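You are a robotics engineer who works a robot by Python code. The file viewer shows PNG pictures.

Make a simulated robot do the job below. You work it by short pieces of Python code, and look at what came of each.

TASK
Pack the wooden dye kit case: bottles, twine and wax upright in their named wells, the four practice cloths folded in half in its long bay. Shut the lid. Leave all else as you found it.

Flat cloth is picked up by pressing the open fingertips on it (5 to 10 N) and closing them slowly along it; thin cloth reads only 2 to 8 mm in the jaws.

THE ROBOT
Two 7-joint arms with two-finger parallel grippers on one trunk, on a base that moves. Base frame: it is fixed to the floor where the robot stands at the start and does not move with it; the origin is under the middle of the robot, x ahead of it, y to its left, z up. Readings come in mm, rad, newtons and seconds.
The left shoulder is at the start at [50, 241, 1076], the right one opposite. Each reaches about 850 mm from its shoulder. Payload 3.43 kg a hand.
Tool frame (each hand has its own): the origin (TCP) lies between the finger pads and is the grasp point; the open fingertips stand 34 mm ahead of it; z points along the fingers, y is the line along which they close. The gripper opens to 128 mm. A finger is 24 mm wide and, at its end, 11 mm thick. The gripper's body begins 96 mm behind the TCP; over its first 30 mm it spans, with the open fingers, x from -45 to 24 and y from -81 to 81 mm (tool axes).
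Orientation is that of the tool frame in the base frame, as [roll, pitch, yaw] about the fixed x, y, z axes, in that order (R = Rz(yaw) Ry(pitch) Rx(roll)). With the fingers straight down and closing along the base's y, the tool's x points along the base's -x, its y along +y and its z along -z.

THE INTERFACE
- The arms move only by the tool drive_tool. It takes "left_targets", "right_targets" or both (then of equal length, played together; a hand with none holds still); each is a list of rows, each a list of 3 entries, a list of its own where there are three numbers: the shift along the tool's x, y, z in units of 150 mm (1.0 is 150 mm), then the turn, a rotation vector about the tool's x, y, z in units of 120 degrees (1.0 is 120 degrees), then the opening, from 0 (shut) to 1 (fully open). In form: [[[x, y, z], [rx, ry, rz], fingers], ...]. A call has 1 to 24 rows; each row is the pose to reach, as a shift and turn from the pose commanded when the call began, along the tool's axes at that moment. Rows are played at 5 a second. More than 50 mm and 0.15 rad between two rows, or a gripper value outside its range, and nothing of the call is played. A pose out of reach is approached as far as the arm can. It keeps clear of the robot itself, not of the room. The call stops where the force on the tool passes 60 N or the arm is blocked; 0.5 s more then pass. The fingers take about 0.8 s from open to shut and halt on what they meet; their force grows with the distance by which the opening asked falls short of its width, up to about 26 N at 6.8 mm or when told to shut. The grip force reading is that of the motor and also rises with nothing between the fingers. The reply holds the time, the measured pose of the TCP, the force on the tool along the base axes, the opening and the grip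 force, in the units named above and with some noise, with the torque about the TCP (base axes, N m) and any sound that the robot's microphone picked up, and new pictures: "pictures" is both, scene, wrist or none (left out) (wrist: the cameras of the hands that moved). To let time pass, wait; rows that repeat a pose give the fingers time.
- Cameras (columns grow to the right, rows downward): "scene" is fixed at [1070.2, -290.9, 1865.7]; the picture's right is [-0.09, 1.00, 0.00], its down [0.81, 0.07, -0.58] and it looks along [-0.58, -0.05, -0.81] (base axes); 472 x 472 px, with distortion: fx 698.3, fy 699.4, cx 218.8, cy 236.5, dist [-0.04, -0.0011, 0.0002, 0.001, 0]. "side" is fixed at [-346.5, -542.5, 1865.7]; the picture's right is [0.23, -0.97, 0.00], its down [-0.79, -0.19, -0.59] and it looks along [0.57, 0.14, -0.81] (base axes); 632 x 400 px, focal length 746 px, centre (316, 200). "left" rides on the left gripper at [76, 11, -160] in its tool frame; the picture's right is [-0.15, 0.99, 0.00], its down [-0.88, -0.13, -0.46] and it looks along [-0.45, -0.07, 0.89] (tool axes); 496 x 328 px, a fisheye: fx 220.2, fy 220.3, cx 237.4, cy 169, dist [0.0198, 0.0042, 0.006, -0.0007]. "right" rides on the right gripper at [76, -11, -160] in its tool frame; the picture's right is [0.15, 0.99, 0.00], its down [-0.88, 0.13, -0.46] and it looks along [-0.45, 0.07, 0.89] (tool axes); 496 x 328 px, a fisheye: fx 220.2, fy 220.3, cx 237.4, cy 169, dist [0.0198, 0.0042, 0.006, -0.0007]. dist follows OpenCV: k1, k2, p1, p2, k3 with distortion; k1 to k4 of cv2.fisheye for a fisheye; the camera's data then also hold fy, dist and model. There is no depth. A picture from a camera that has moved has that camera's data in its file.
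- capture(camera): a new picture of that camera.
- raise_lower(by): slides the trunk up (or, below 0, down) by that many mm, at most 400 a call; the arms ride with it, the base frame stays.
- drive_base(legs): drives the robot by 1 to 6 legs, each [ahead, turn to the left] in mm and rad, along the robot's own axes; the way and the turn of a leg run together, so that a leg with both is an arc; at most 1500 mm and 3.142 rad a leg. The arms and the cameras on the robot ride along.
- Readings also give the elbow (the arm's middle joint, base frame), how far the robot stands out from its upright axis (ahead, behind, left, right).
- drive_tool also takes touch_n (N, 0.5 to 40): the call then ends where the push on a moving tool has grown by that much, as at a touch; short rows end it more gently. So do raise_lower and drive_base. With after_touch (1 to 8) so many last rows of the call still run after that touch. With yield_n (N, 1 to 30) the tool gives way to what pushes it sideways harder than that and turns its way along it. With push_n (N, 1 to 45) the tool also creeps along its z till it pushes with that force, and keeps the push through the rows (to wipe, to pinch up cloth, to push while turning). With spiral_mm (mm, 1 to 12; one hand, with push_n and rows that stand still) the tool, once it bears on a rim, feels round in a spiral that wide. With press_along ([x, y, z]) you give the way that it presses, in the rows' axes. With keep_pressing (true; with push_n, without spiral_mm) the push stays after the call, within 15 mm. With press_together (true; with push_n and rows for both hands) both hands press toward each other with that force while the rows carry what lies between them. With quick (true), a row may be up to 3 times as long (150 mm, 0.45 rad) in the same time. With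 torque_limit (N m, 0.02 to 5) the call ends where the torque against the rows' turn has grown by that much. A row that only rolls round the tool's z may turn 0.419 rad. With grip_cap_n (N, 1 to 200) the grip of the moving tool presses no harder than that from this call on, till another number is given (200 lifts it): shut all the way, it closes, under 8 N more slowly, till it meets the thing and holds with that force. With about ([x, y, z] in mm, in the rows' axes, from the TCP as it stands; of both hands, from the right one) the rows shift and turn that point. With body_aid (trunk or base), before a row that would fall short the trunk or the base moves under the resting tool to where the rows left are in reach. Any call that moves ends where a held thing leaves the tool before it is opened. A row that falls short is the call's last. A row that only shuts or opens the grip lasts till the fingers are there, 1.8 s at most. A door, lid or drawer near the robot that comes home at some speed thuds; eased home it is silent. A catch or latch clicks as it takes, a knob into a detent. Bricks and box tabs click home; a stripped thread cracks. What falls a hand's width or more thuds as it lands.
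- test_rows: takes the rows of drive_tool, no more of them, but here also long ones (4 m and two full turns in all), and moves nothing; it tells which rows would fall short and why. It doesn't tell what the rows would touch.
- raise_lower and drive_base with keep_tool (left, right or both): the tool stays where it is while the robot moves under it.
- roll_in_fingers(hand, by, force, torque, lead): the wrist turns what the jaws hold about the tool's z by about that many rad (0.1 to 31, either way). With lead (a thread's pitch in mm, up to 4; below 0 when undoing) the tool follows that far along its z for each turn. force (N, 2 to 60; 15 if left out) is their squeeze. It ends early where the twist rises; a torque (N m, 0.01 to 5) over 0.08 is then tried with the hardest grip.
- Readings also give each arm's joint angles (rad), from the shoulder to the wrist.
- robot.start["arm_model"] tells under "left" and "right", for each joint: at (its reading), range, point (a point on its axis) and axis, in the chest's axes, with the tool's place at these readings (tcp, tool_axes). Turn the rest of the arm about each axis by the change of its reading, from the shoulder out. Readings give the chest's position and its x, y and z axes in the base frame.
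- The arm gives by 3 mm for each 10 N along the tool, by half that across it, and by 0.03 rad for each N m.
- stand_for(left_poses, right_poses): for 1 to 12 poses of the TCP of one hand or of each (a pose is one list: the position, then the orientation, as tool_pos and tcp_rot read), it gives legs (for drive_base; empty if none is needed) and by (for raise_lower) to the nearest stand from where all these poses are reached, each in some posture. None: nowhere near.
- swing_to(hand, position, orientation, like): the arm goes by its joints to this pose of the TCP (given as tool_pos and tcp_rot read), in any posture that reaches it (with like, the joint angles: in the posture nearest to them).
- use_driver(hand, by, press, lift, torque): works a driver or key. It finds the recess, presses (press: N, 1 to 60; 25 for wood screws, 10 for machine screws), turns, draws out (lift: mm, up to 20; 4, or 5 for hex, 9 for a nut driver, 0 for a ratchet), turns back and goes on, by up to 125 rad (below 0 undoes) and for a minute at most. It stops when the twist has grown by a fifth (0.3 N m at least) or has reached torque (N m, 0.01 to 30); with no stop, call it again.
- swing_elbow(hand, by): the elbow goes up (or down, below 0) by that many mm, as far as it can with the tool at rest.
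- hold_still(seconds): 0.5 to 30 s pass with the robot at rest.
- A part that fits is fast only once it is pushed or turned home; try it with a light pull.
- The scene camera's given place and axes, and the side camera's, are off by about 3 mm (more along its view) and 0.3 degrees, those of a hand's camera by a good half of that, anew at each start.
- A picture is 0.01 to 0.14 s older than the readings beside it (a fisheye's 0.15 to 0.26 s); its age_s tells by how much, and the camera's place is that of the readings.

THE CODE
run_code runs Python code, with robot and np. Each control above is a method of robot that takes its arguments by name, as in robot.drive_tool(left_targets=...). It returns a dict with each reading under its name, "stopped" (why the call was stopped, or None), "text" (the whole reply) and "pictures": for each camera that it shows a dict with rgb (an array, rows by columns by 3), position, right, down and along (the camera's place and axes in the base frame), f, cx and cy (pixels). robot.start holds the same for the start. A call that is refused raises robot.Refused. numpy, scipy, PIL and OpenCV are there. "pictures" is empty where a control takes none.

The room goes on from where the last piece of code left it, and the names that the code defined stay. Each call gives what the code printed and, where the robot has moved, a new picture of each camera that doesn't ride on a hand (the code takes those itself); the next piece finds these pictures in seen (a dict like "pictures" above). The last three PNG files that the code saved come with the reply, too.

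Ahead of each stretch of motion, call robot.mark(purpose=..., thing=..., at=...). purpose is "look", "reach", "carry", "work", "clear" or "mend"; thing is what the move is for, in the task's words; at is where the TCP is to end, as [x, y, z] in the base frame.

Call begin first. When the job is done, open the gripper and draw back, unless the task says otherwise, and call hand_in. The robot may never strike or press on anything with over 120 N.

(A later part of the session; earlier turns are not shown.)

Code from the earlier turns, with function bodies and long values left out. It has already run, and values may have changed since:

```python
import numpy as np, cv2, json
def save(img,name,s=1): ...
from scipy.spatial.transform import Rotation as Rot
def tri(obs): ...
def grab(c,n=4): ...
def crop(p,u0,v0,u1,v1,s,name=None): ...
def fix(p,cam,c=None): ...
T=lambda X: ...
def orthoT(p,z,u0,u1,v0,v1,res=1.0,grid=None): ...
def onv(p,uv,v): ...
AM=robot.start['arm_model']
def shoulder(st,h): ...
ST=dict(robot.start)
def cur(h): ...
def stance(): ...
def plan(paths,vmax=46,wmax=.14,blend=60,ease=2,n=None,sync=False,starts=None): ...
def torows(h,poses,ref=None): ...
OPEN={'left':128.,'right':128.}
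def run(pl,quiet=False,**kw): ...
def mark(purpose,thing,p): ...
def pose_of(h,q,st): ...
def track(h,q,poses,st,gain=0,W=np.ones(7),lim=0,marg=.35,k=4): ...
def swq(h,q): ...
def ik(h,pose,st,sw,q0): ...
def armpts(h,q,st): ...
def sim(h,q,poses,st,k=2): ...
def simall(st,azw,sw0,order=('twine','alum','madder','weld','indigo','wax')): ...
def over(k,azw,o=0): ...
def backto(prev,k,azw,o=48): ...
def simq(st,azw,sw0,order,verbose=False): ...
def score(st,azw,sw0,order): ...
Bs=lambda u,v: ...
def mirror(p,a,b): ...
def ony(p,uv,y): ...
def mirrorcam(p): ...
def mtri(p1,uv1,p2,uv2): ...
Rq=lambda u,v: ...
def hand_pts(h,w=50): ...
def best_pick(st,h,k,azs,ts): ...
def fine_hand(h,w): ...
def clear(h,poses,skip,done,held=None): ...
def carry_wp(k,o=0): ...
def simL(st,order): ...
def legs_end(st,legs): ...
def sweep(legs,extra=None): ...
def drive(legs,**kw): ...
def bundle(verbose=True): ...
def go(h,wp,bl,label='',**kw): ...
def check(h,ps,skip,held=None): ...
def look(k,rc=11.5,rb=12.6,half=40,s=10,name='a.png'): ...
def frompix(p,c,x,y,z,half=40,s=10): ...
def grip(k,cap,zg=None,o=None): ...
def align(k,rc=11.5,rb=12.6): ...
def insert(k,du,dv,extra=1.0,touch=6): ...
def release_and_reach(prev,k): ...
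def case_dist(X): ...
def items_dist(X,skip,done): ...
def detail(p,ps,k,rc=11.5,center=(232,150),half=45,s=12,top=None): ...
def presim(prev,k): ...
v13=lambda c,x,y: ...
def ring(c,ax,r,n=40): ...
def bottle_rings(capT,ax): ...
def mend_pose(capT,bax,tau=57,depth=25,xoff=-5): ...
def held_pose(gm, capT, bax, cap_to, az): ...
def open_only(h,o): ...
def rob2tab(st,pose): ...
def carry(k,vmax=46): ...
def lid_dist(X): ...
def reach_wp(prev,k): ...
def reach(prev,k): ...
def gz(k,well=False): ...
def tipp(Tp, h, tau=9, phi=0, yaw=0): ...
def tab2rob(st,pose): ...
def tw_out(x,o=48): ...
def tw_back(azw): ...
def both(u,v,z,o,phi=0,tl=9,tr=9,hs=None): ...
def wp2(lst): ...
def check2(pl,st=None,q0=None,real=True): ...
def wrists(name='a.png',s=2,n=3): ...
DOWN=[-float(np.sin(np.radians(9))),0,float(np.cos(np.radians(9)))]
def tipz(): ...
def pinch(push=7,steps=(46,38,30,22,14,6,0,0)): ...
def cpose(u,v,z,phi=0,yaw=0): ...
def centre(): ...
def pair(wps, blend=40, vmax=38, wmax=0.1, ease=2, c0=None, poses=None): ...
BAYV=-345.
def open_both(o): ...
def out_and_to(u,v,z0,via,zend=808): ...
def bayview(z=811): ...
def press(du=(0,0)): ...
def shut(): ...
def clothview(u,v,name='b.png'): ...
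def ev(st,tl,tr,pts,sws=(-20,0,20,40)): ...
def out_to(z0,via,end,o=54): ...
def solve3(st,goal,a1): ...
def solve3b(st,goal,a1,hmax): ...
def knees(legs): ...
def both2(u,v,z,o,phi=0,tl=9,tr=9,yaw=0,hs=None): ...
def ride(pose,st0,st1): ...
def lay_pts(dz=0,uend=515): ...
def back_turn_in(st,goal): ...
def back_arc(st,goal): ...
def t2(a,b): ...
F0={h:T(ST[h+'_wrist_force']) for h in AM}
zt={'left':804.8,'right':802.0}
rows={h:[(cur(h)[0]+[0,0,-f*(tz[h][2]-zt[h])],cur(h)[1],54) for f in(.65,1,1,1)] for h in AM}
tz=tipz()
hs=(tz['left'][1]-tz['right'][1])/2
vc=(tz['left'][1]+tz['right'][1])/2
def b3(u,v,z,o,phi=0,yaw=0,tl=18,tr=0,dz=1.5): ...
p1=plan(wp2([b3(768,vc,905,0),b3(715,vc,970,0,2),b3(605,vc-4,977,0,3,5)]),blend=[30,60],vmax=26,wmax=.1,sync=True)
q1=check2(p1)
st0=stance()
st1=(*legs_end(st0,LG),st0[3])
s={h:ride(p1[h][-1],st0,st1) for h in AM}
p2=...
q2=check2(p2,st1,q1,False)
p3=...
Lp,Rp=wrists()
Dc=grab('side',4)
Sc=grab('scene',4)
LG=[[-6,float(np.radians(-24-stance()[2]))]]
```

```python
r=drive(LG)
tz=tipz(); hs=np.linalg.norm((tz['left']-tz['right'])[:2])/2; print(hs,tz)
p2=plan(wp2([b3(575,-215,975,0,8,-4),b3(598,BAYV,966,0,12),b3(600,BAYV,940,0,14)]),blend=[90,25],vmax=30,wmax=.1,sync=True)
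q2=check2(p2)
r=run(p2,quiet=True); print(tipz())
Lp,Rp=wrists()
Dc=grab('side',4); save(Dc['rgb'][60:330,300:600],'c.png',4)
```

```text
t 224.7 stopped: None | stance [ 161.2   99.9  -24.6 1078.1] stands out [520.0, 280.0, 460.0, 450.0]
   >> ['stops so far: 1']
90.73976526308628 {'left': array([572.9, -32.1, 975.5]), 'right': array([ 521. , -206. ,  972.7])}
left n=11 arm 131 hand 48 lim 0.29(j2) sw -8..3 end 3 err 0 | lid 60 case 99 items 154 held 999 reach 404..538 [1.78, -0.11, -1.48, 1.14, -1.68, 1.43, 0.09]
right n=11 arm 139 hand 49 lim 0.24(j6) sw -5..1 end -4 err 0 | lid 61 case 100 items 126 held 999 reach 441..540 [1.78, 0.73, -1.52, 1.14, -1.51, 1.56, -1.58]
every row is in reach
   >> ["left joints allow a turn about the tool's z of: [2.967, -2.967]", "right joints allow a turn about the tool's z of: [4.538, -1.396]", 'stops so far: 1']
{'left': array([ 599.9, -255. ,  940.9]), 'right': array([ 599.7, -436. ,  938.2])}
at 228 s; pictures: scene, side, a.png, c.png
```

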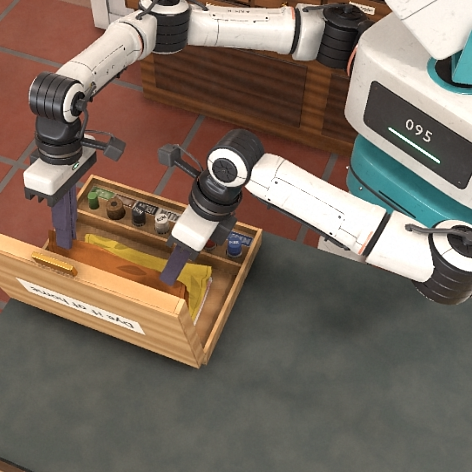

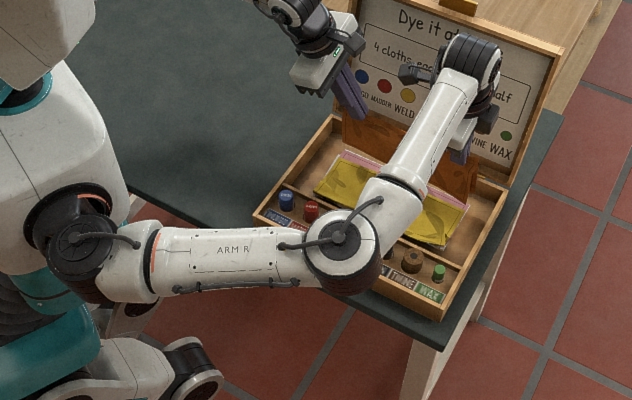

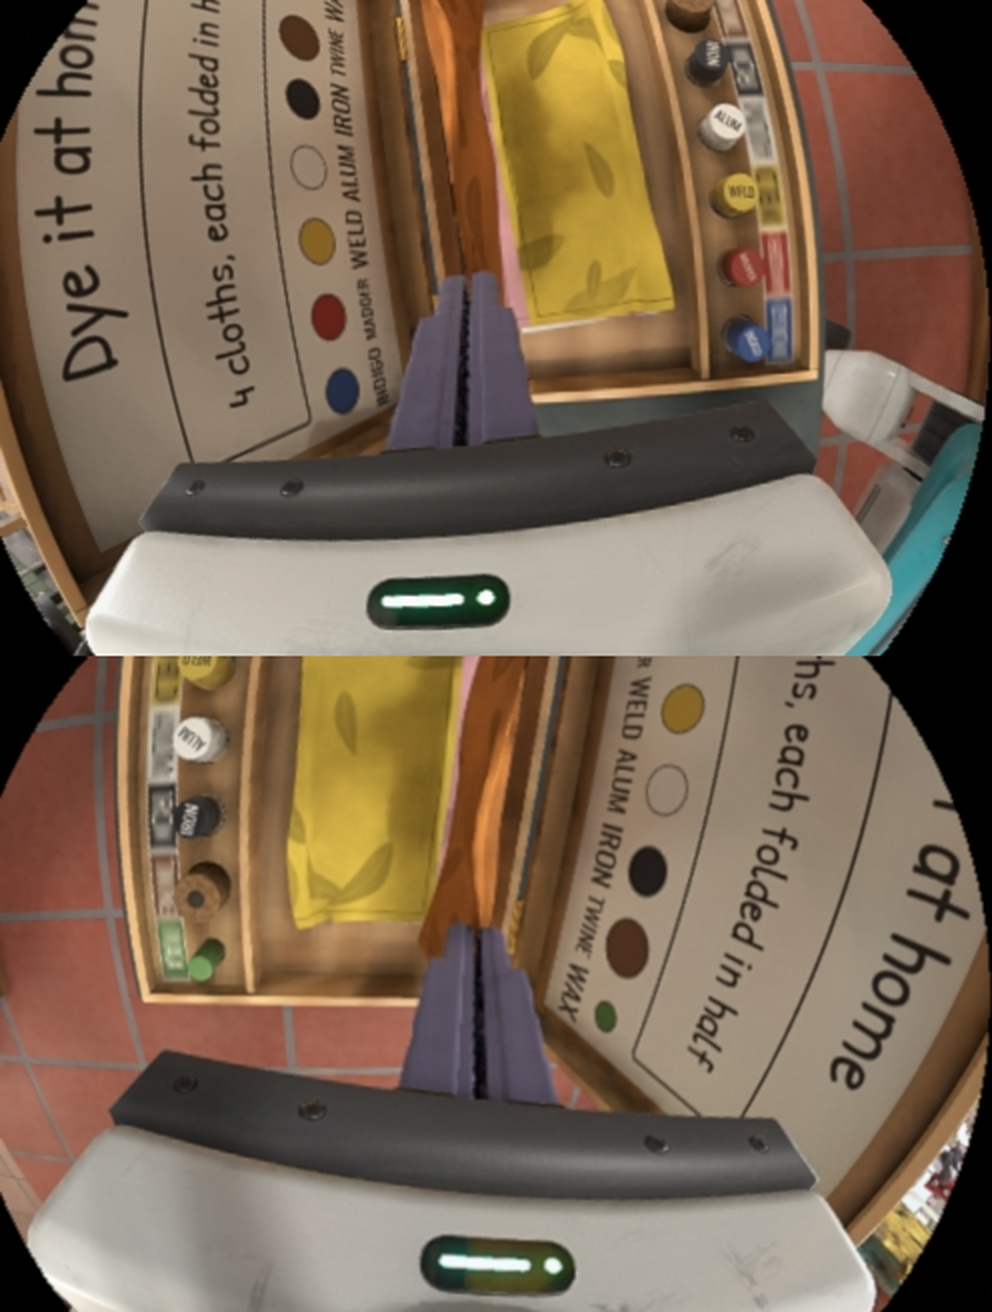

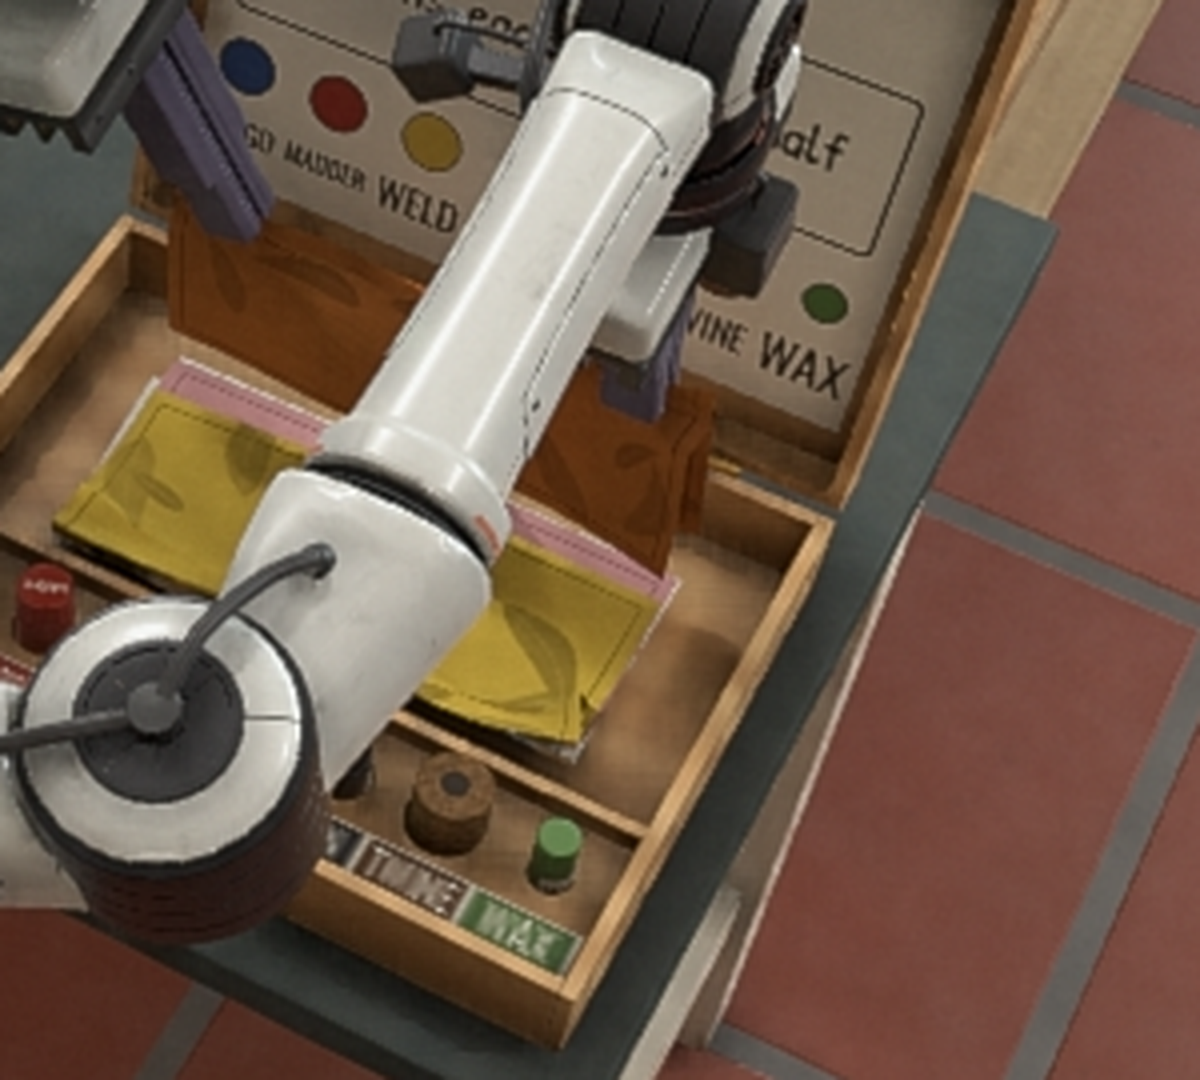

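```python
pts=[(610,BAYV,930,15),(638,BAYV,923,18),(637,BAYV,914,19),(611,BAYV,905,19),(587,BAYV,892,18),(564,BAYV,876,16),(545,BAYV,857,15),(530,BAYV,836,14)]
p3=plan(wp2([b3(u,v,z,0,f) for u,v,z,f in pts]),blend=8,vmax=12,wmax=.1,sync=True)
check2(p3)
r=run(p3,quiet=True); print(tipz(),{h:T(ST[h+'_wrist_force']) for h in AM})
Lp,Rp=wrists()
Dc=grab('side',4); save(Dc['rgb'][60:330,300:600],'c.png',4)
save(np.hstack([orthoT(fix(Lp,'left'),817,455,665,-530,-160,.5,20),orthoT(fix(Rp,'right'),817,455,665,-530,-160,.5,20)]),'b.png')
```

```text
left n=18 arm 105 hand 8 lim 0.27(j2) sw 3..6 end 5 err 0 | lid 19 case 25 items 47 held 999 reach 496..538 [1.63, -0.13, -1.61, 1.38, -1.84, 1.33, 0.38]
right n=18 arm 112 hand 9 lim 0.44(j6) sw -6..-2 end -2 err 0 | lid 20 case 25 items 43 held 999 reach 465..544 [1.57, 1.02, -1.52, 1.54, -1.59, 1.38, -1.47]
every row is in reach
   >> ["left joints allow a turn about the tool's z of: [3.316, -2.793]", "right joints allow a turn about the tool's z of: [4.363, -1.396]", 'stops so far: 1']
{'left': array([ 529.8, -254.1,  838.3]), 'right': array([ 529.8, -435.9,  834.5])} {'left': array([ 0.6, -0.3, -0.7]), 'right': array([1.6, 0.6, 1.8])}
at 232 s; pictures: scene, side, a.png, c.png, b.png
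```

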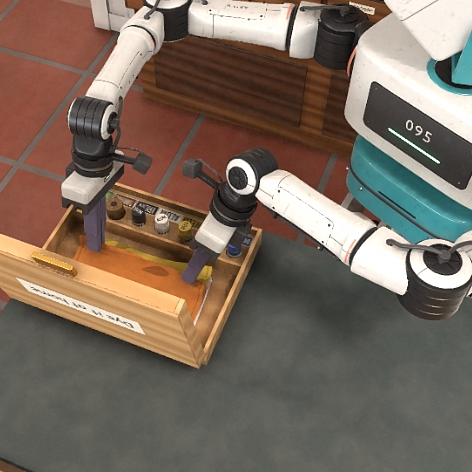

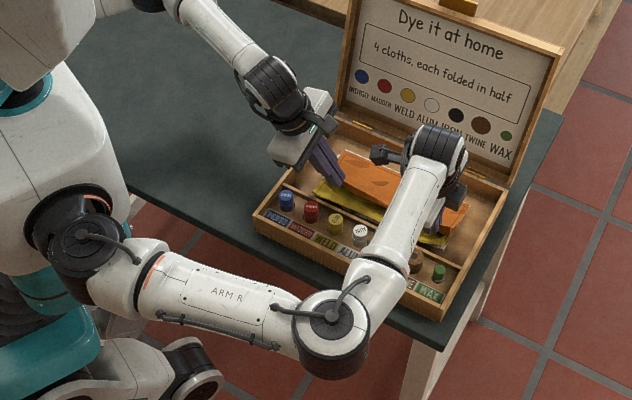

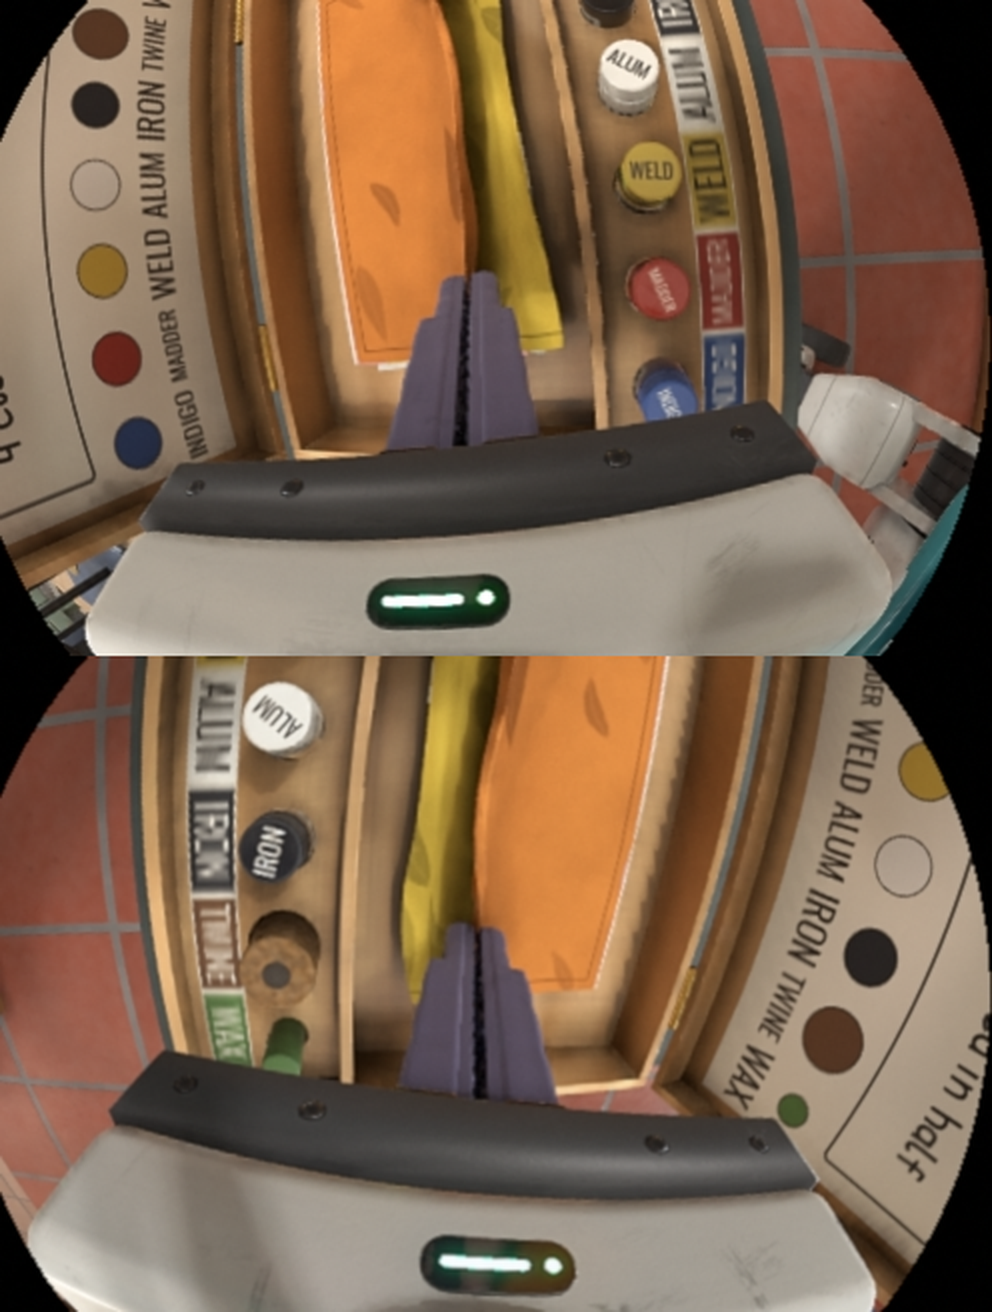

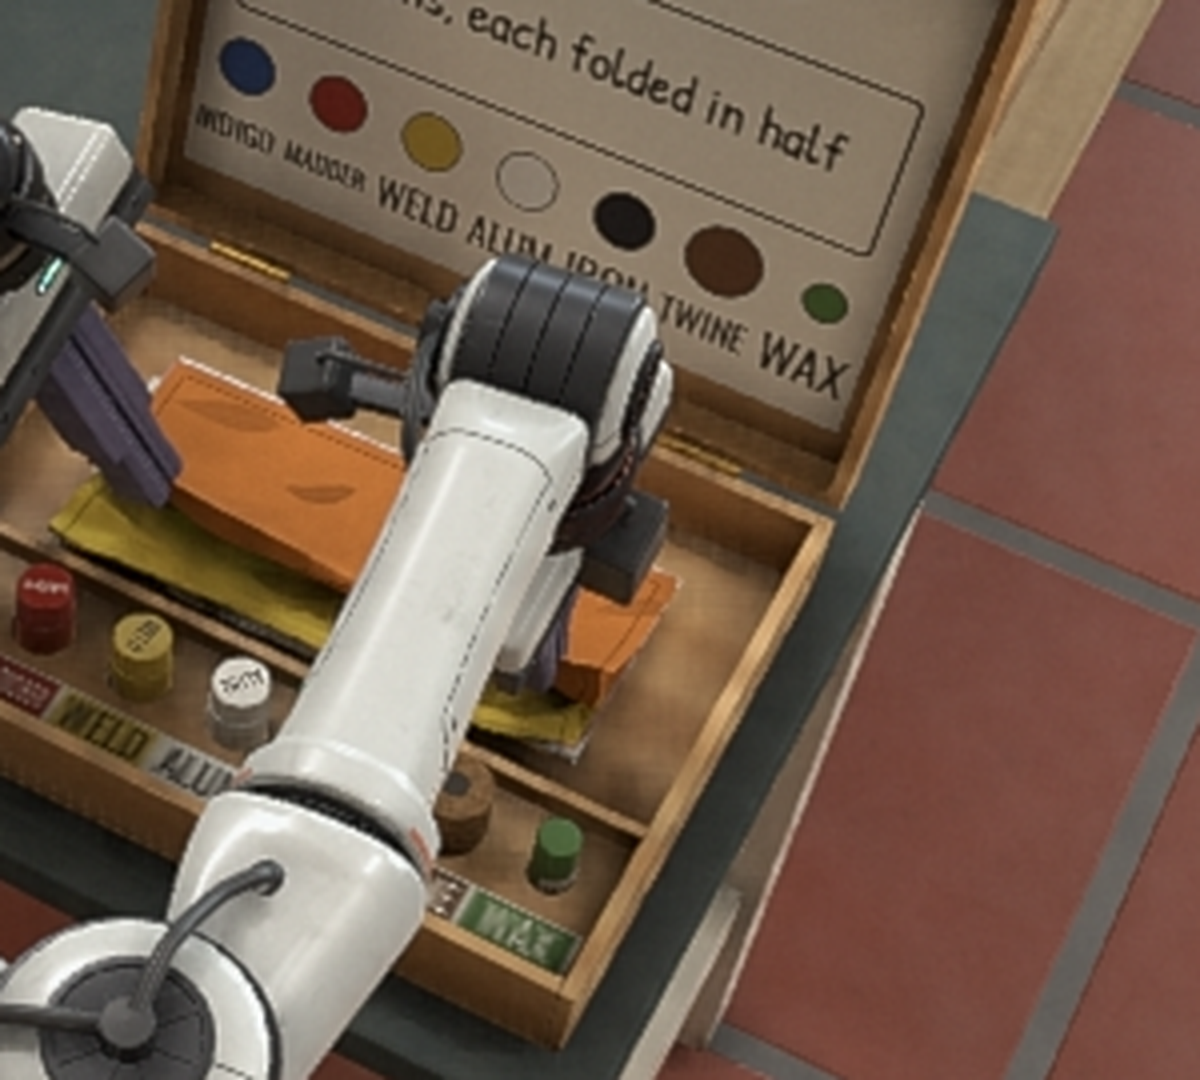

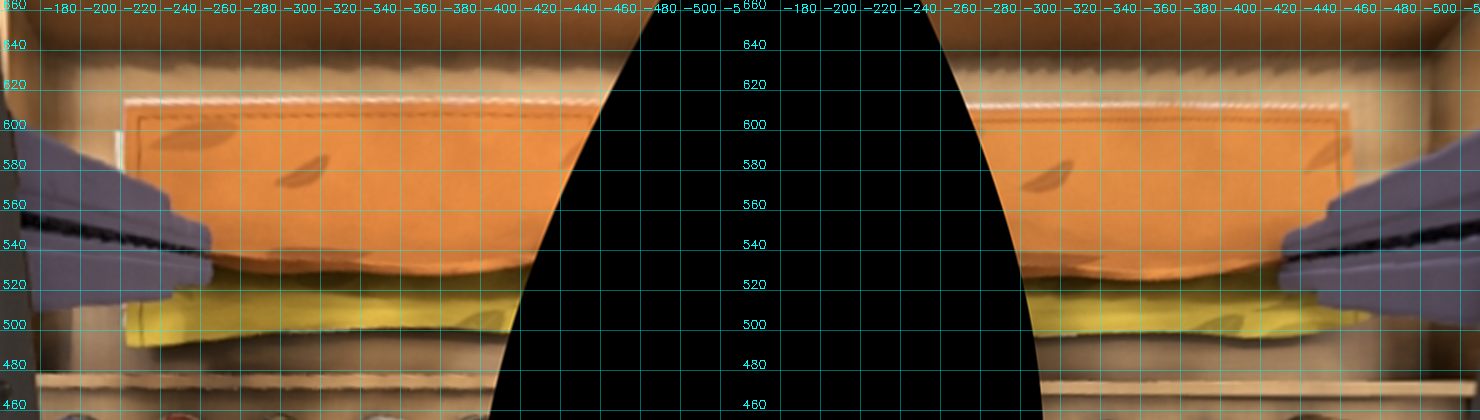

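```python
Dc=grab('side',10); Sc=grab('scene',10); D,S=fix(Dc,'side'),fix(Sc,'scene')
save(np.hstack([crop(Dc,425,0,495,45,10),np.vstack([crop(Sc,20,240,90,285,10)])]),'a.png')
save(crop(Sc,0,215,230,380,6),'b.png')
save(crop(Dc,490,20,580,200,6),'c.png')
```

```text
at 232 s; pictures: a.png, b.png, c.png
```

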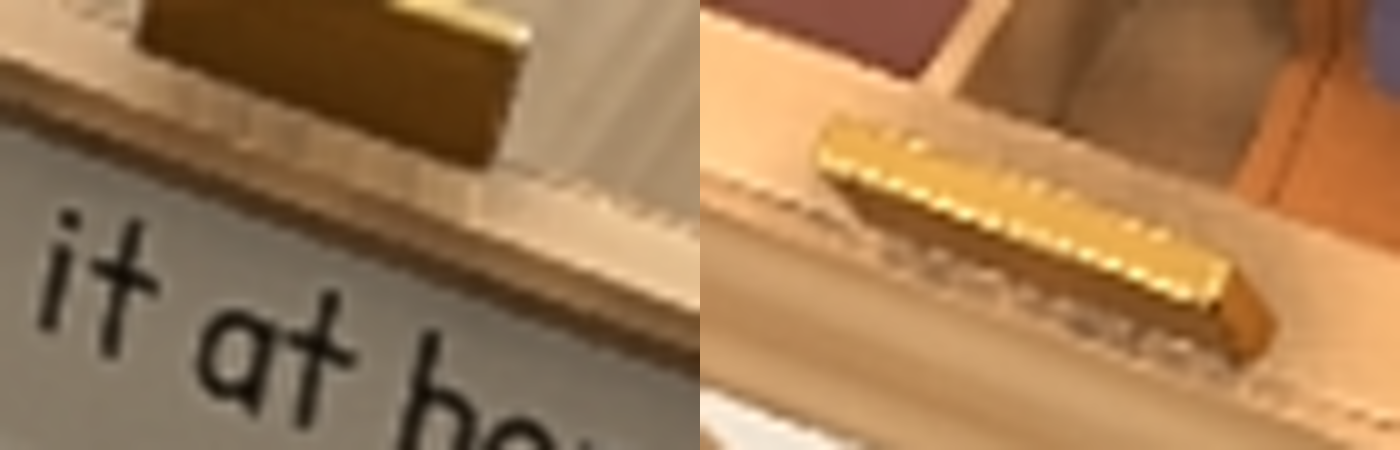

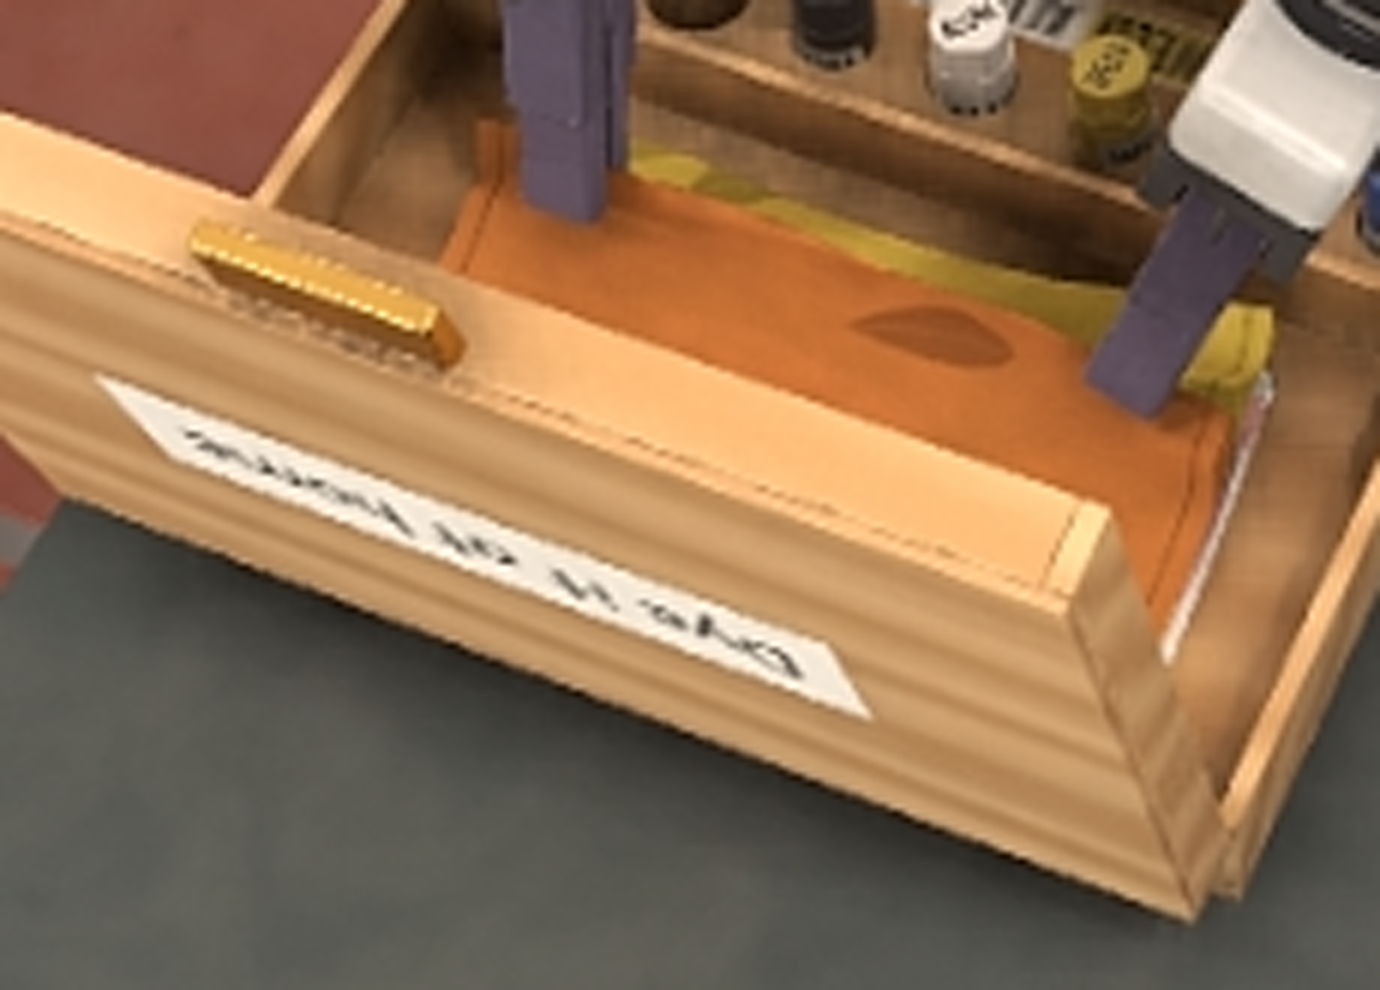

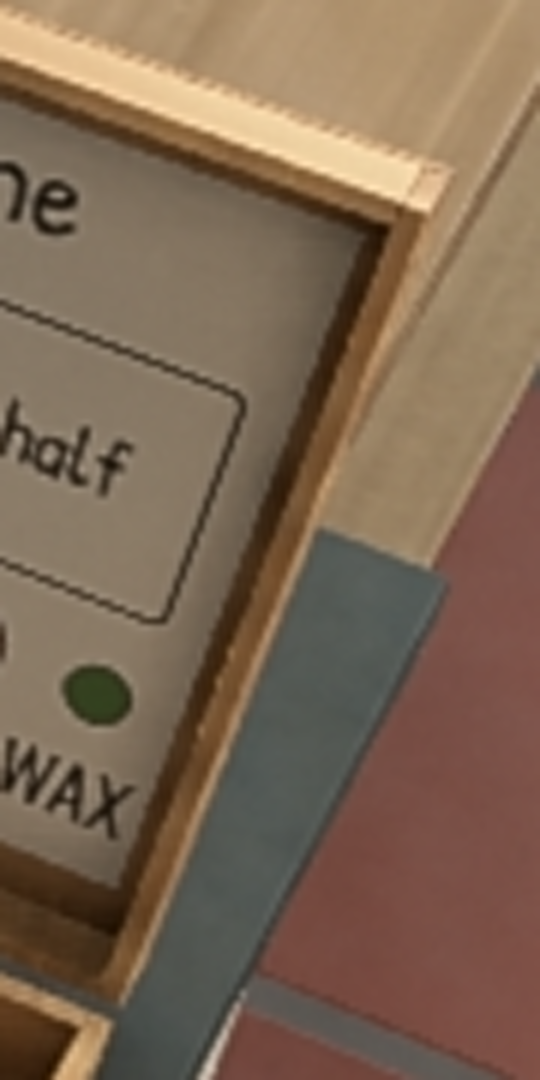

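```python
sd=lambda x,y:(425+x/10-.45,y/10-.45); sc=lambda x,y:(20+(x-700)/10-.45,240+y/10-.45)
for n,a,b in [('tab top R front',(523,45),(825,117)),('tab top R back',(528,24),(812,165)),('tab base L front',(138,45),(1278,325))]:
    X,e=tri([(D,sd(*a)),(S,sc(*b))]); print(n,T(X).round(1),e)
for n,b in [('top L front',(1232,262)),('top L back',(1212,305)),('base L front',(1278,325)),('base L back',(1245,372))]:
    print(n,onv(S,sc(*b),-319).round(1),onv(S,sc(*b),-320.5).round(1))
print('base R front',onv(D,sd(490,168),-371).round(1))
s2=lambda x,y:(x/6-.42,215+y/6-.42); d2=lambda x,y:(490+x/6-.42,20+y/6-.42)
for n,b in [('lid top L inner',(1108,510)),('lid top L outer',(1068,603)),('lid bottom L outer',(1195,920)),('lid bottom L inner',(1228,840))]:
    print(n,onv(S,s2(*b),-170.5).round(1))
for n,a in [('lid top R inner',(428,215)),('lid top R outer',(453,168)),('lid bottom R inner',(120,1003)),('case back R top',(108,1020))]:
    print(n,onv(D,d2(*a),-519.5).round(1))
```

```text
tab top R front [ 731.1 -375.  1127.8] [0.2, 0.2]
tab top R back [ 737.6 -373.3 1126.6] [0.1, 0.1]
tab base L front [ 726.5 -315.7 1106.5] [0.6, 0.6]
top L front [ 726.9 -319.  1120.1] [ 725.3 -320.5 1117. ]
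top L back [ 732.8 -319.  1118.4] [ 731.2 -320.5 1115.2]
base L front [ 722.1 -319.  1098.3] [ 720.5 -320.5 1095. ]
base L back [ 730.7 -319.  1099.3] [ 729.  -320.5 1096.1]
base R front [ 742.8 -371.  1094. ]
lid top L inner [ 712.1 -170.5 1107.1]
lid top L outer [ 733.2 -170.5 1102.6]
lid bottom L outer [ 680.  -170.5  842.6]
lid bottom L inner [ 657.1 -170.5  846.8]
lid top R inner [ 719.5 -519.5 1101. ]
lid top R outer [ 735.8 -519.5 1103.6]
lid bottom R inner [ 660.5 -519.5  845.7]
case back R top [ 647.6 -519.5  852.5]
at 232 s; pictures: none, as the robot has not moved
```

```python
H0=np.array([654.5,-345,846.]); TH0=102.
def lidax(th):
    t=np.radians(th); return np.array([-np.cos(t),0,np.sin(t)]),np.array([np.sin(t),0,np.cos(t)])
l0,n0=lidax(TH0); tb=np.array([729.7,-345,1105.8])-H0; print('tab base l,n',tb@l0,tb@n0,'top',(np.array([734.3,-345,1127.2])-H0)@l0,(np.array([734.3,-345,1127.2])-H0)@n0)
GL,GN=tb@l0+15.5,tb@n0
def Rtab(phi,cam):
    f=np.radians(phi); z=np.array([np.sin(f),0,-np.cos(f)]); x=cam*np.array([np.cos(f),0,np.sin(f)]); return np.stack([x,np.cross(z,x),z],1)
def tabpose(th,phi,cam,o,back=0,gl=None,gn=None):
    l,n=lidax(th); G=H0+(gl or GL)*l+(gn or GN)*n; R=Rtab(phi,cam); return (G-(26+back)*R[:,2],R,o)
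st=stance(); h='right'; rg=np.array(AM[h]['range']); q00=np.array(ST['right_joint angles'])
outp=[b3(520,BAYV,860,28,17)[h],b3(524,BAYV,900,34,12)[h],b3(535,BAYV,950,54,10)[h]]
Qo=track(h,q00,outp,st,lim=.15,k=6)
print({k:v for k,v in robot.start.items() if 'trunk' in k})
for dz in (0,100,170,240):
  st1=(st[0],st[1],st[2],st[3]+dz); s0=(outp[-1][0]+[0,0,dz],outp[-1][1])
  for cam in (1,-1):
    for f0,f1 in [(40,30),(35,60),(28,60),(28,80),(22,80)]:
        OPEN['right']=54
        a=plan({h:[tabpose(TH0,f0,cam,84,60),tabpose(TH0,f0,cam,84,0)]},starts={h:s0},blend=40)[h]; OPEN['right']=0
        arc=[tabpose(th,f0+(f1-f0)*(1-th/TH0),cam,56) for th in np.linspace(TH0,0,18)[1:]]
        Q=track(h,Qo[-1],a+arc,st1,lim=.15,k=2); mg=np.minimum(Q-rg[:,0],rg[:,1]-Q)
        err=max(np.linalg.norm(pose_of(h,x,st1)[0]-p[0]) for x,p in zip(Q,a+arc)); d=[np.linalg.norm(p-236*R[:,2]-shoulder(st1,h)) for p,R,o in a+arc]
        print(dz,cam,f0,f1,'lim %.2f(j%d) err %.0f reach %.0f..%.0f sw %.0f..%.0f'%(mg.min(),mg.min(0).argmin()+1,err,min(d),max(d),swq(h,Q[len(a)]),swq(h,Q[-1])),np.round(Q[len(a)-1],1).tolist(),np.round(Q[-1],1).tolist())
```

```text
tab base l,n 269.7577058201382 19.541242300728367 top 291.6464582536034 19.59141108060371
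{'trunk travel left (down, up)': [-248.0, 153.0]}
0 1 40 30 lim 0.06(j4) err 0 reach 244..559 sw -8..-3 [2.0, 0.5, -1.4, 1.0, -1.5, 1.3, 0.1] [1.7, 1.8, -1.6, 2.5, -1.7, 1.1, 0.3]
0 1 35 60 lim 0.00(j4) err 26 reach 212..580 sw -7..3 [2.0, 0.4, -1.4, 0.8, -1.5, 1.4, 0.0] [1.7, 2.2, -2.0, 2.5, -1.8, 0.4, -0.1]
0 1 28 60 lim 0.00(j4) err 25 reach 212..610 sw -6..2 [2.0, 0.1, -1.5, 0.3, -1.5, 1.6, -0.2] [1.7, 2.2, -2.1, 2.5, -1.8, 0.4, -0.2]
0 1 28 80 lim 0.00(j2) err 29 reach 211..610 sw -6..-16 [2.0, 0.1, -1.5, 0.3, -1.5, 1.6, -0.2] [2.1, 2.6, -2.5, 2.4, -1.1, 0.4, -1.2]
0 1 22 80 lim 0.00(j2) err 78 reach 211..638 sw -8..-15 [2.0, -0.1, -1.4, 0.0, -1.5, 1.7, -0.3] [2.1, 2.6, -2.5, 2.4, -1.1, 0.4, -1.2]
0 -1 40 30 lim 0.00(j7) err 0 reach 244..559 sw -11..-2 [1.9, 0.5, -1.4, 1.0, -1.6, 1.4, -3.0] [1.6, 1.8, -1.6, 2.5, -1.7, 1.1, -2.8]
0 -1 35 60 lim 0.00(j4) err 27 reach 212..580 sw -11..14 [2.0, 0.4, -1.4, 0.8, -1.6, 1.5, -3.0] [1.4, 2.1, -1.9, 2.5, -1.9, 0.2, -3.0]
0 -1 28 60 lim 0.00(j4) err 26 reach 212..610 sw -10..14 [2.0, 0.1, -1.4, 0.3, -1.5, 1.6, -3.0] [1.4, 2.1, -1.9, 2.5, -1.9, 0.2, -3.0]
0 -1 28 80 lim 0.00(j2) err 29 reach 211..610 sw -10..-25 [2.0, 0.1, -1.4, 0.3, -1.5, 1.6, -3.0] [2.3, 2.6, -2.4, 2.4, -1.5, 0.6, -3.0]
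0 -1 22 80 lim 0.00(j1) err 1064 reach 211..638 sw -134..67 [2.1, -0.4, -1.5, 0.0, -1.6, 1.6, -3.0] [-1.2, -0.4, -2.6, 0.0, -2.9, -2.0, 3.0]
100 1 40 30 lim 0.08(j4) err 0 reach 248..523 sw -5..9 [1.8, 0.6, -1.5, 1.2, -1.6, 1.2, 0.2] [1.5, 1.7, -1.8, 2.4, -2.0, 0.8, 0.4]
100 1 35 60 lim 0.00(j4) err 3 reach 225..542 sw -5..14 [1.8, 0.5, -1.5, 1.1, -1.6, 1.3, 0.2] [1.8, 2.1, -2.5, 2.3, -2.5, 0.1, 0.3]
100 1 28 60 lim 0.00(j4) err 2 reach 226..571 sw -4..14 [1.8, 0.4, -1.5, 0.9, -1.5, 1.4, 0.1] [1.8, 2.1, -2.5, 2.3, -2.5, 0.1, 0.3]
100 1 28 80 lim 0.00(j3) err 111 reach 226..571 sw -4..8 [1.8, 0.4, -1.5, 0.9, -1.5, 1.4, 0.1] [1.9, 2.2, -2.6, 2.2, -2.6, -0.4, 0.1]
100 1 22 80 lim 0.00(j3) err 111 reach 225..597 sw -4..9 [1.9, 0.2, -1.5, 0.6, -1.5, 1.5, -0.1] [1.9, 2.2, -2.6, 2.2, -2.5, -0.4, 0.1]
100 -1 40 30 lim 0.08(j4) err 0 reach 248..523 sw -7..10 [1.8, 0.6, -1.4, 1.2, -1.7, 1.2, -2.9] [1.4, 1.7, -1.8, 2.4, -2.0, 0.8, -2.7]
100 -1 35 60 lim 0.00(j4) err 3 reach 225..542 sw -8..15 [1.8, 0.5, -1.4, 1.1, -1.6, 1.3, -3.0] [1.8, 2.1, -2.5, 2.3, -2.6, 0.1, -2.7]
100 -1 28 60 lim 0.00(j4) err 2 reach 226..571 sw -7..15 [1.8, 0.4, -1.4, 0.9, -1.6, 1.4, -3.0] [1.8, 2.1, -2.5, 2.3, -2.6, 0.1, -2.7]
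100 -1 28 80 lim 0.00(j3) err 109 reach 226..571 sw -8..7 [1.8, 0.4, -1.4, 0.9, -1.6, 1.4, -3.0] [2.0, 2.2, -2.6, 2.2, -2.7, -0.4, -2.9]
100 -1 22 80 lim 0.00(j3) err 109 reach 225..597 sw -7..7 [1.9, 0.2, -1.4, 0.6, -1.6, 1.5, -3.0] [2.0, 2.2, -2.6, 2.2, -2.6, -0.4, -2.9]
170 1 40 30 lim 0.12(j4) err 0 reach 261..509 sw -4..18 [1.7, 0.6, -1.5, 1.3, -1.7, 1.1, 0.3] [1.3, 1.6, -1.9, 2.3, -2.3, 0.6, 0.6]
170 1 35 60 lim 0.00(j3) err 117 reach 243..526 sw -3..6 [1.7, 0.6, -1.5, 1.2, -1.7, 1.1, 0.2] [2.0, 2.1, -2.6, 2.2, -2.9, 0.0, 0.5]
170 1 28 60 lim 0.00(j3) err 116 reach 243..554 sw -3..6 [1.7, 0.4, -1.5, 1.0, -1.6, 1.3, 0.1] [2.0, 2.1, -2.6, 2.2, -2.9, 0.0, 0.5]
170 1 28 80 lim 0.00(j3) err 193 reach 245..554 sw -3..-0 [1.7, 0.4, -1.5, 1.0, -1.6, 1.3, 0.1] [2.1, 2.4, -2.6, 2.0, -2.9, -0.4, 0.3]
170 1 22 80 lim 0.00(j3) err 193 reach 244..579 sw -3..-0 [1.8, 0.3, -1.5, 0.8, -1.5, 1.4, 0.0] [2.1, 2.4, -2.6, 2.0, -2.9, -0.4, 0.3]
170 -1 40 30 lim 0.12(j4) err 0 reach 261..508 sw -4..19 [1.7, 0.6, -1.5, 1.3, -1.7, 1.1, -2.8] [1.3, 1.6, -1.9, 2.3, -2.3, 0.6, -2.5]
170 -1 35 60 lim 0.00(j3) err 117 reach 243..526 sw -5..6 [1.7, 0.6, -1.5, 1.2, -1.7, 1.2, -2.9] [2.0, 2.1, -2.6, 2.2, -2.9, 0.0, -2.6]
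170 -1 28 60 lim 0.00(j3) err 116 reach 243..554 sw -5..6 [1.7, 0.4, -1.5, 1.0, -1.6, 1.3, -3.0] [2.0, 2.1, -2.6, 2.2, -2.9, 0.0, -2.6]
170 -1 28 80 lim 0.00(j3) err 193 reach 245..554 sw -5..-0 [1.7, 0.4, -1.5, 1.0, -1.6, 1.3, -3.0] [2.1, 2.4, -2.6, 2.0, -2.9, -0.4, -2.8]
170 -1 22 80 lim 0.00(j3) err 193 reach 244..579 sw -5..-0 [1.7, 0.3, -1.5, 0.8, -1.6, 1.4, -3.0] [2.1, 2.4, -2.6, 2.0, -2.9, -0.4, -2.8]
240 1 40 30 lim 0.19(j4) err 0 reach 280..505 sw -2..26 [1.5, 0.6, -1.5, 1.3, -1.8, 0.9, 0.3] [1.1, 1.4, -1.9, 2.1, -2.7, 0.5, 0.9]
240 1 35 60 lim 0.00(j3) err 201 reach 269..519 sw -2..2 [1.6, 0.6, -1.5, 1.2, -1.7, 1.0, 0.3] [2.0, 2.3, -2.6, 2.2, -2.9, -0.0, 0.4]
240 1 28 60 lim 0.00(j3) err 197 reach 269..545 sw -2..2 [1.6, 0.5, -1.5, 1.1, -1.6, 1.2, 0.2] [2.0, 2.3, -2.6, 2.2, -2.9, -0.0, 0.4]
240 1 28 80 lim 0.00(j3) err 273 reach 273..545 sw -2..-3 [1.6, 0.5, -1.5, 1.1, -1.6, 1.2, 0.2] [2.2, 2.4, -2.6, 1.9, -2.9, -0.6, 0.2]
240 1 22 80 lim 0.00(j3) err 273 reach 271..569 sw -1..-3 [1.6, 0.4, -1.5, 0.9, -1.6, 1.3, 0.1] [2.2, 2.4, -2.6, 1.9, -2.9, -0.6, 0.2]
240 -1 40 30 lim 0.19(j5) err 0 reach 280..502 sw -1..27 [1.6, 0.7, -1.5, 1.3, -1.8, 0.9, -2.8] [1.1, 1.4, -2.0, 2.1, -2.7, 0.5, -2.3]
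240 -1 35 60 lim 0.00(j3) err 201 reach 269..519 sw -2..2 [1.6, 0.6, -1.5, 1.2, -1.7, 1.0, -2.9] [2.0, 2.3, -2.6, 2.2, -2.9, -0.0, -2.8]
240 -1 28 60 lim 0.00(j3) err 197 reach 269..545 sw -3..2 [1.6, 0.5, -1.5, 1.1, -1.7, 1.2, -3.0] [2.0, 2.3, -2.6, 2.2, -2.9, -0.0, -2.8]
240 -1 28 80 lim 0.00(j3) err 273 reach 273..545 sw -3..-3 [1.6, 0.5, -1.5, 1.1, -1.7, 1.2, -3.0] [2.2, 2.4, -2.6, 1.9, -2.9, -0.6, -2.9]
240 -1 22 80 lim 0.00(j3) err 273 reach 271..569 sw -3..-3 [1.6, 0.4, -1.5, 0.9, -1.6, 1.3, -3.0] [2.2, 2.4, -2.6, 1.9, -2.9, -0.6, -2.9]
at 232 s; pictures: none, as the robot has not moved
```

```python
GL,GN=tb@l0+18,tb@n0; DG=25.
def tabpose(th,phi,o,back=0):
    l,n=lidax(th); G=H0+GL*l+GN*n; R=Rtab(phi,1); return (G-(DG+back)*R[:,2],R,o)
def phi_of(th,f0=42,f1=17): return f1+(f0-f1)*(max(th,0)/TH0)**1.0
def leave(z0=836):
    c0=centre(); x=c0[0][0]; cur0={h:cur(h) for h in AM}
    a=pair([(x-10,BAYV,z0+24,17,28)],vmax=10,ease=0)
    st0={h:a[h][-1][:2] for h in AM}
    up=pair([(x-4,BAYV+4,z0+66,13,34)],c0=cpose(x-10,BAYV,z0+24,17),poses=st0)
    Rm=Rot.from_rotvec(.55*Rot.from_matrix(Rtab(42,1)@up['right'][-1][1].T).as_rotvec()).as_matrix()@up['right'][-1][1]
    w={'left':[up['left'][-1],(*tipp([515,-110,965],'left',16,8,-8),50),(*tipp([520,90,965],'left',12,4,-14),60)],
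       'right':[up['right'][-1],(np.array([555,-400,1075.]),Rm,60),tabpose(TH0,42,86,55)]}
    o0=dict(OPEN); OPEN.update(left=28,right=28)
    b=plan(w,blend=[25,90],vmax=42,wmax=.125,sync=True,starts=st0); OPEN.update(o0)
    return {h:a[h]+b[h] for h in AM}
pl=leave(); q=check2(pl)
h='right'
for f0,f1 in [(42,25),(42,17),(42,10)]:
    seq=[tabpose(TH0,f0,86,b) for b in (40,20,0)]+[tabpose(th,phi_of(th,f0,f1),56) for th in np.linspace(TH0,0,18)[1:]]
    Q=track(h,q[h],seq,st,lim=.15,k=2); mg=np.minimum(Q-rg[:,0],rg[:,1]-Q); d=[np.linalg.norm(p-236*R[:,2]-shoulder(st,h)) for p,R,o in seq]
    print(f0,f1,'lim %.2f(j%d)'%(mg.min(),mg.min(0).argmin()+1),np.round(d).astype(int).tolist(),np.round(Q[-1],2).tolist(),'elbow end',armpts(h,Q[-1],st)[1])
seq=[tabpose(TH0,42,86,b) for b in (0,)]+[tabpose(th,phi_of(th),56) for th in np.linspace(TH0,0,12)[1:]]
L=pl['left'][-1]; idx=[2,5,8,11,len(pl['right'])-1]
print(robot.test_rows(right_targets=torows('right',[pl['right'][i] for i in idx]+seq),left_targets=torows('left',[pl['left'][i] for i in idx]+[L]*len(seq)))['text'][:900])
```

```text
left n=19 arm 184 hand 103 lim 0.26(j2) sw -9..6 end -9 err 0 | lid 110 case 26 items 36 held 999 reach 298..491 [1.75, 0.89, -1.17, 2.25, -1.21, 1.7, 0.05]
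right n=19 arm 188 hand 28 lim 0.45(j6) sw -13..-2 end -10 err 0 | lid 32 case 27 items 34 held 999 reach 445..542 [2.02, 0.55, -1.39, 1.09, -1.53, 1.39, 0.17]
every row is in reach
42 25 lim 0.10(j4) [544, 548, 552, 535, 518, 499, 480, 460, 439, 418, 396, 375, 353, 333, 313, 295, 280, 268, 259, 255] [1.73, 1.67, -1.61, 2.41, -1.63, 1.25, 0.33] elbow end [ -33.9 -417.7 1073.9]
42 17 lim 0.18(j4) [544, 548, 552, 537, 522, 505, 488, 469, 450, 431, 411, 390, 370, 351, 333, 316, 301, 289, 282, 278] [1.75, 1.54, -1.6, 2.33, -1.57, 1.4, 0.37] elbow end [   5.3 -434.2 1081.6]
42 10 lim 0.27(j4) [544, 548, 552, 539, 525, 510, 494, 478, 460, 442, 423, 404, 386, 367, 350, 334, 320, 310, 303, 301] [1.77, 1.42, -1.61, 2.25, -1.52, 1.51, 0.4] elbow end [  39.4 -443.6 1088.8]
every row is in reach
at 232 s; pictures: scene, side
```

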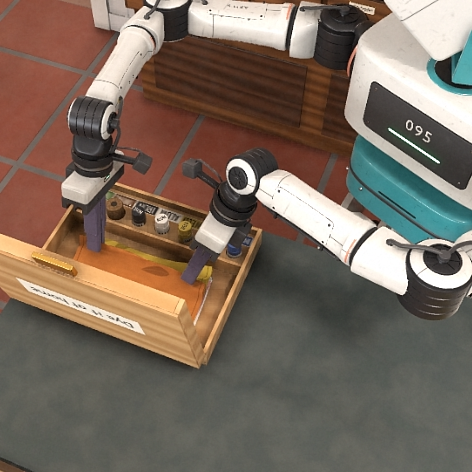

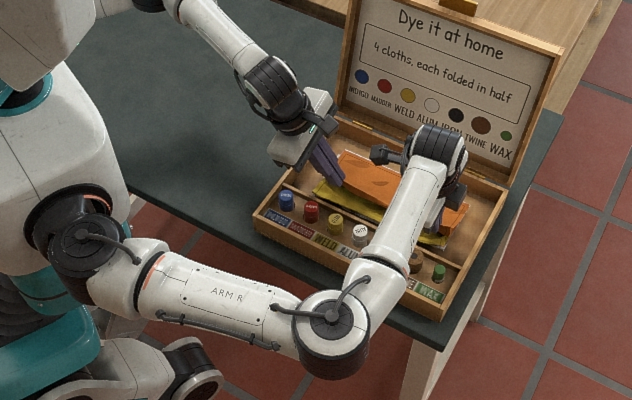

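```python
mark('clear','orange practice cloth',[510,BAYV,895])
open_both(28)
x=centre()[0][0]
a=pair([(x-10,BAYV,860,17,28)],vmax=10,ease=0)
r=run(a,quiet=True)
up=pair([(x-4,BAYV+4,902,13,34)])
Rm=Rot.from_rotvec(.55*Rot.from_matrix(Rtab(42,1)@up['right'][-1][1].T).as_rotvec()).as_matrix()@up['right'][-1][1]
w={'left':[up['left'][-1],(*tipp([525,-110,965],'left',16,8,-8),50),(*tipp([550,70,965],'left',12,6,-14),60)],
   'right':[up['right'][-1],(np.array([555,-400,1075.]),Rm,60),tabpose(TH0,42,86,55)]}
pl=plan(w,blend=[25,90],vmax=42,wmax=.125,sync=True); check2(pl)
mark('reach','lid of the dye kit case',tabpose(TH0,42,86)[0])
r=run(pl)
Dc,Sc=bayview(820)
Lp,Rp=wrists()
```

```text
t 232.5 None [27.9, 27.9]
   >> ["left joints allow a turn about the tool's z of: [3.491, -2.793]", "right joints allow a turn about the tool's z of: [4.363, -1.571]", 'stops so far: 1']
left n=16 arm 186 hand 109 lim 0.27(j2) sw -8..6 end -8 err 0 | lid 109 case 34 items 41 held 999 reach 322..488 [1.75, 0.84, -1.22, 2.16, -1.28, 1.69, -0.01]
right n=16 arm 196 hand 28 lim 0.45(j6) sw -13..-4 end -10 err 0 | lid 32 case 36 items 39 held 999 reach 452..542 [2.02, 0.55, -1.38, 1.09, -1.53, 1.4, 0.17]
every row is in reach
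t 237.4 stopped: None | stance [ 161.1   99.6  -24.6 1077.9]
left tcp [548.8  76.8 998.9] G [550.   70.9 973.1] F [-0.9 -0.6 -0.5] w 59.8 grip 0.0 
    q [1.76, 0.84, -1.22, 2.16, -1.28, 1.69, -0.01] elbow [ 594.3  406.7 1126. ] swivel -8 reach 323 armclear 308
    err [ 0.5 -0.9  0.8] [0.19, 0.21, 0.06]
right tcp [ 680.4 -346.2 1182.4] G [ 698.2 -346.3 1162.7] F [2.6 0.1 0.8] w 86.1 grip 0.1 
    q [2.01, 0.55, -1.36, 1.09, -1.55, 1.4, 0.18] elbow [ 269.2 -375.9 1198. ] swivel -11 reach 542 armclear 243
    err [ 0.5 -1.2 -0.5] [0.07, 0.0, -0.31]
   >> ["left joints allow a turn about the tool's z of: [2.967, -3.142]", "right joints allow a turn about the tool's z of: [2.793, -3.142]", 'stops so far: 1']
at 237 s; pictures: scene, side, b.png, a.png
```

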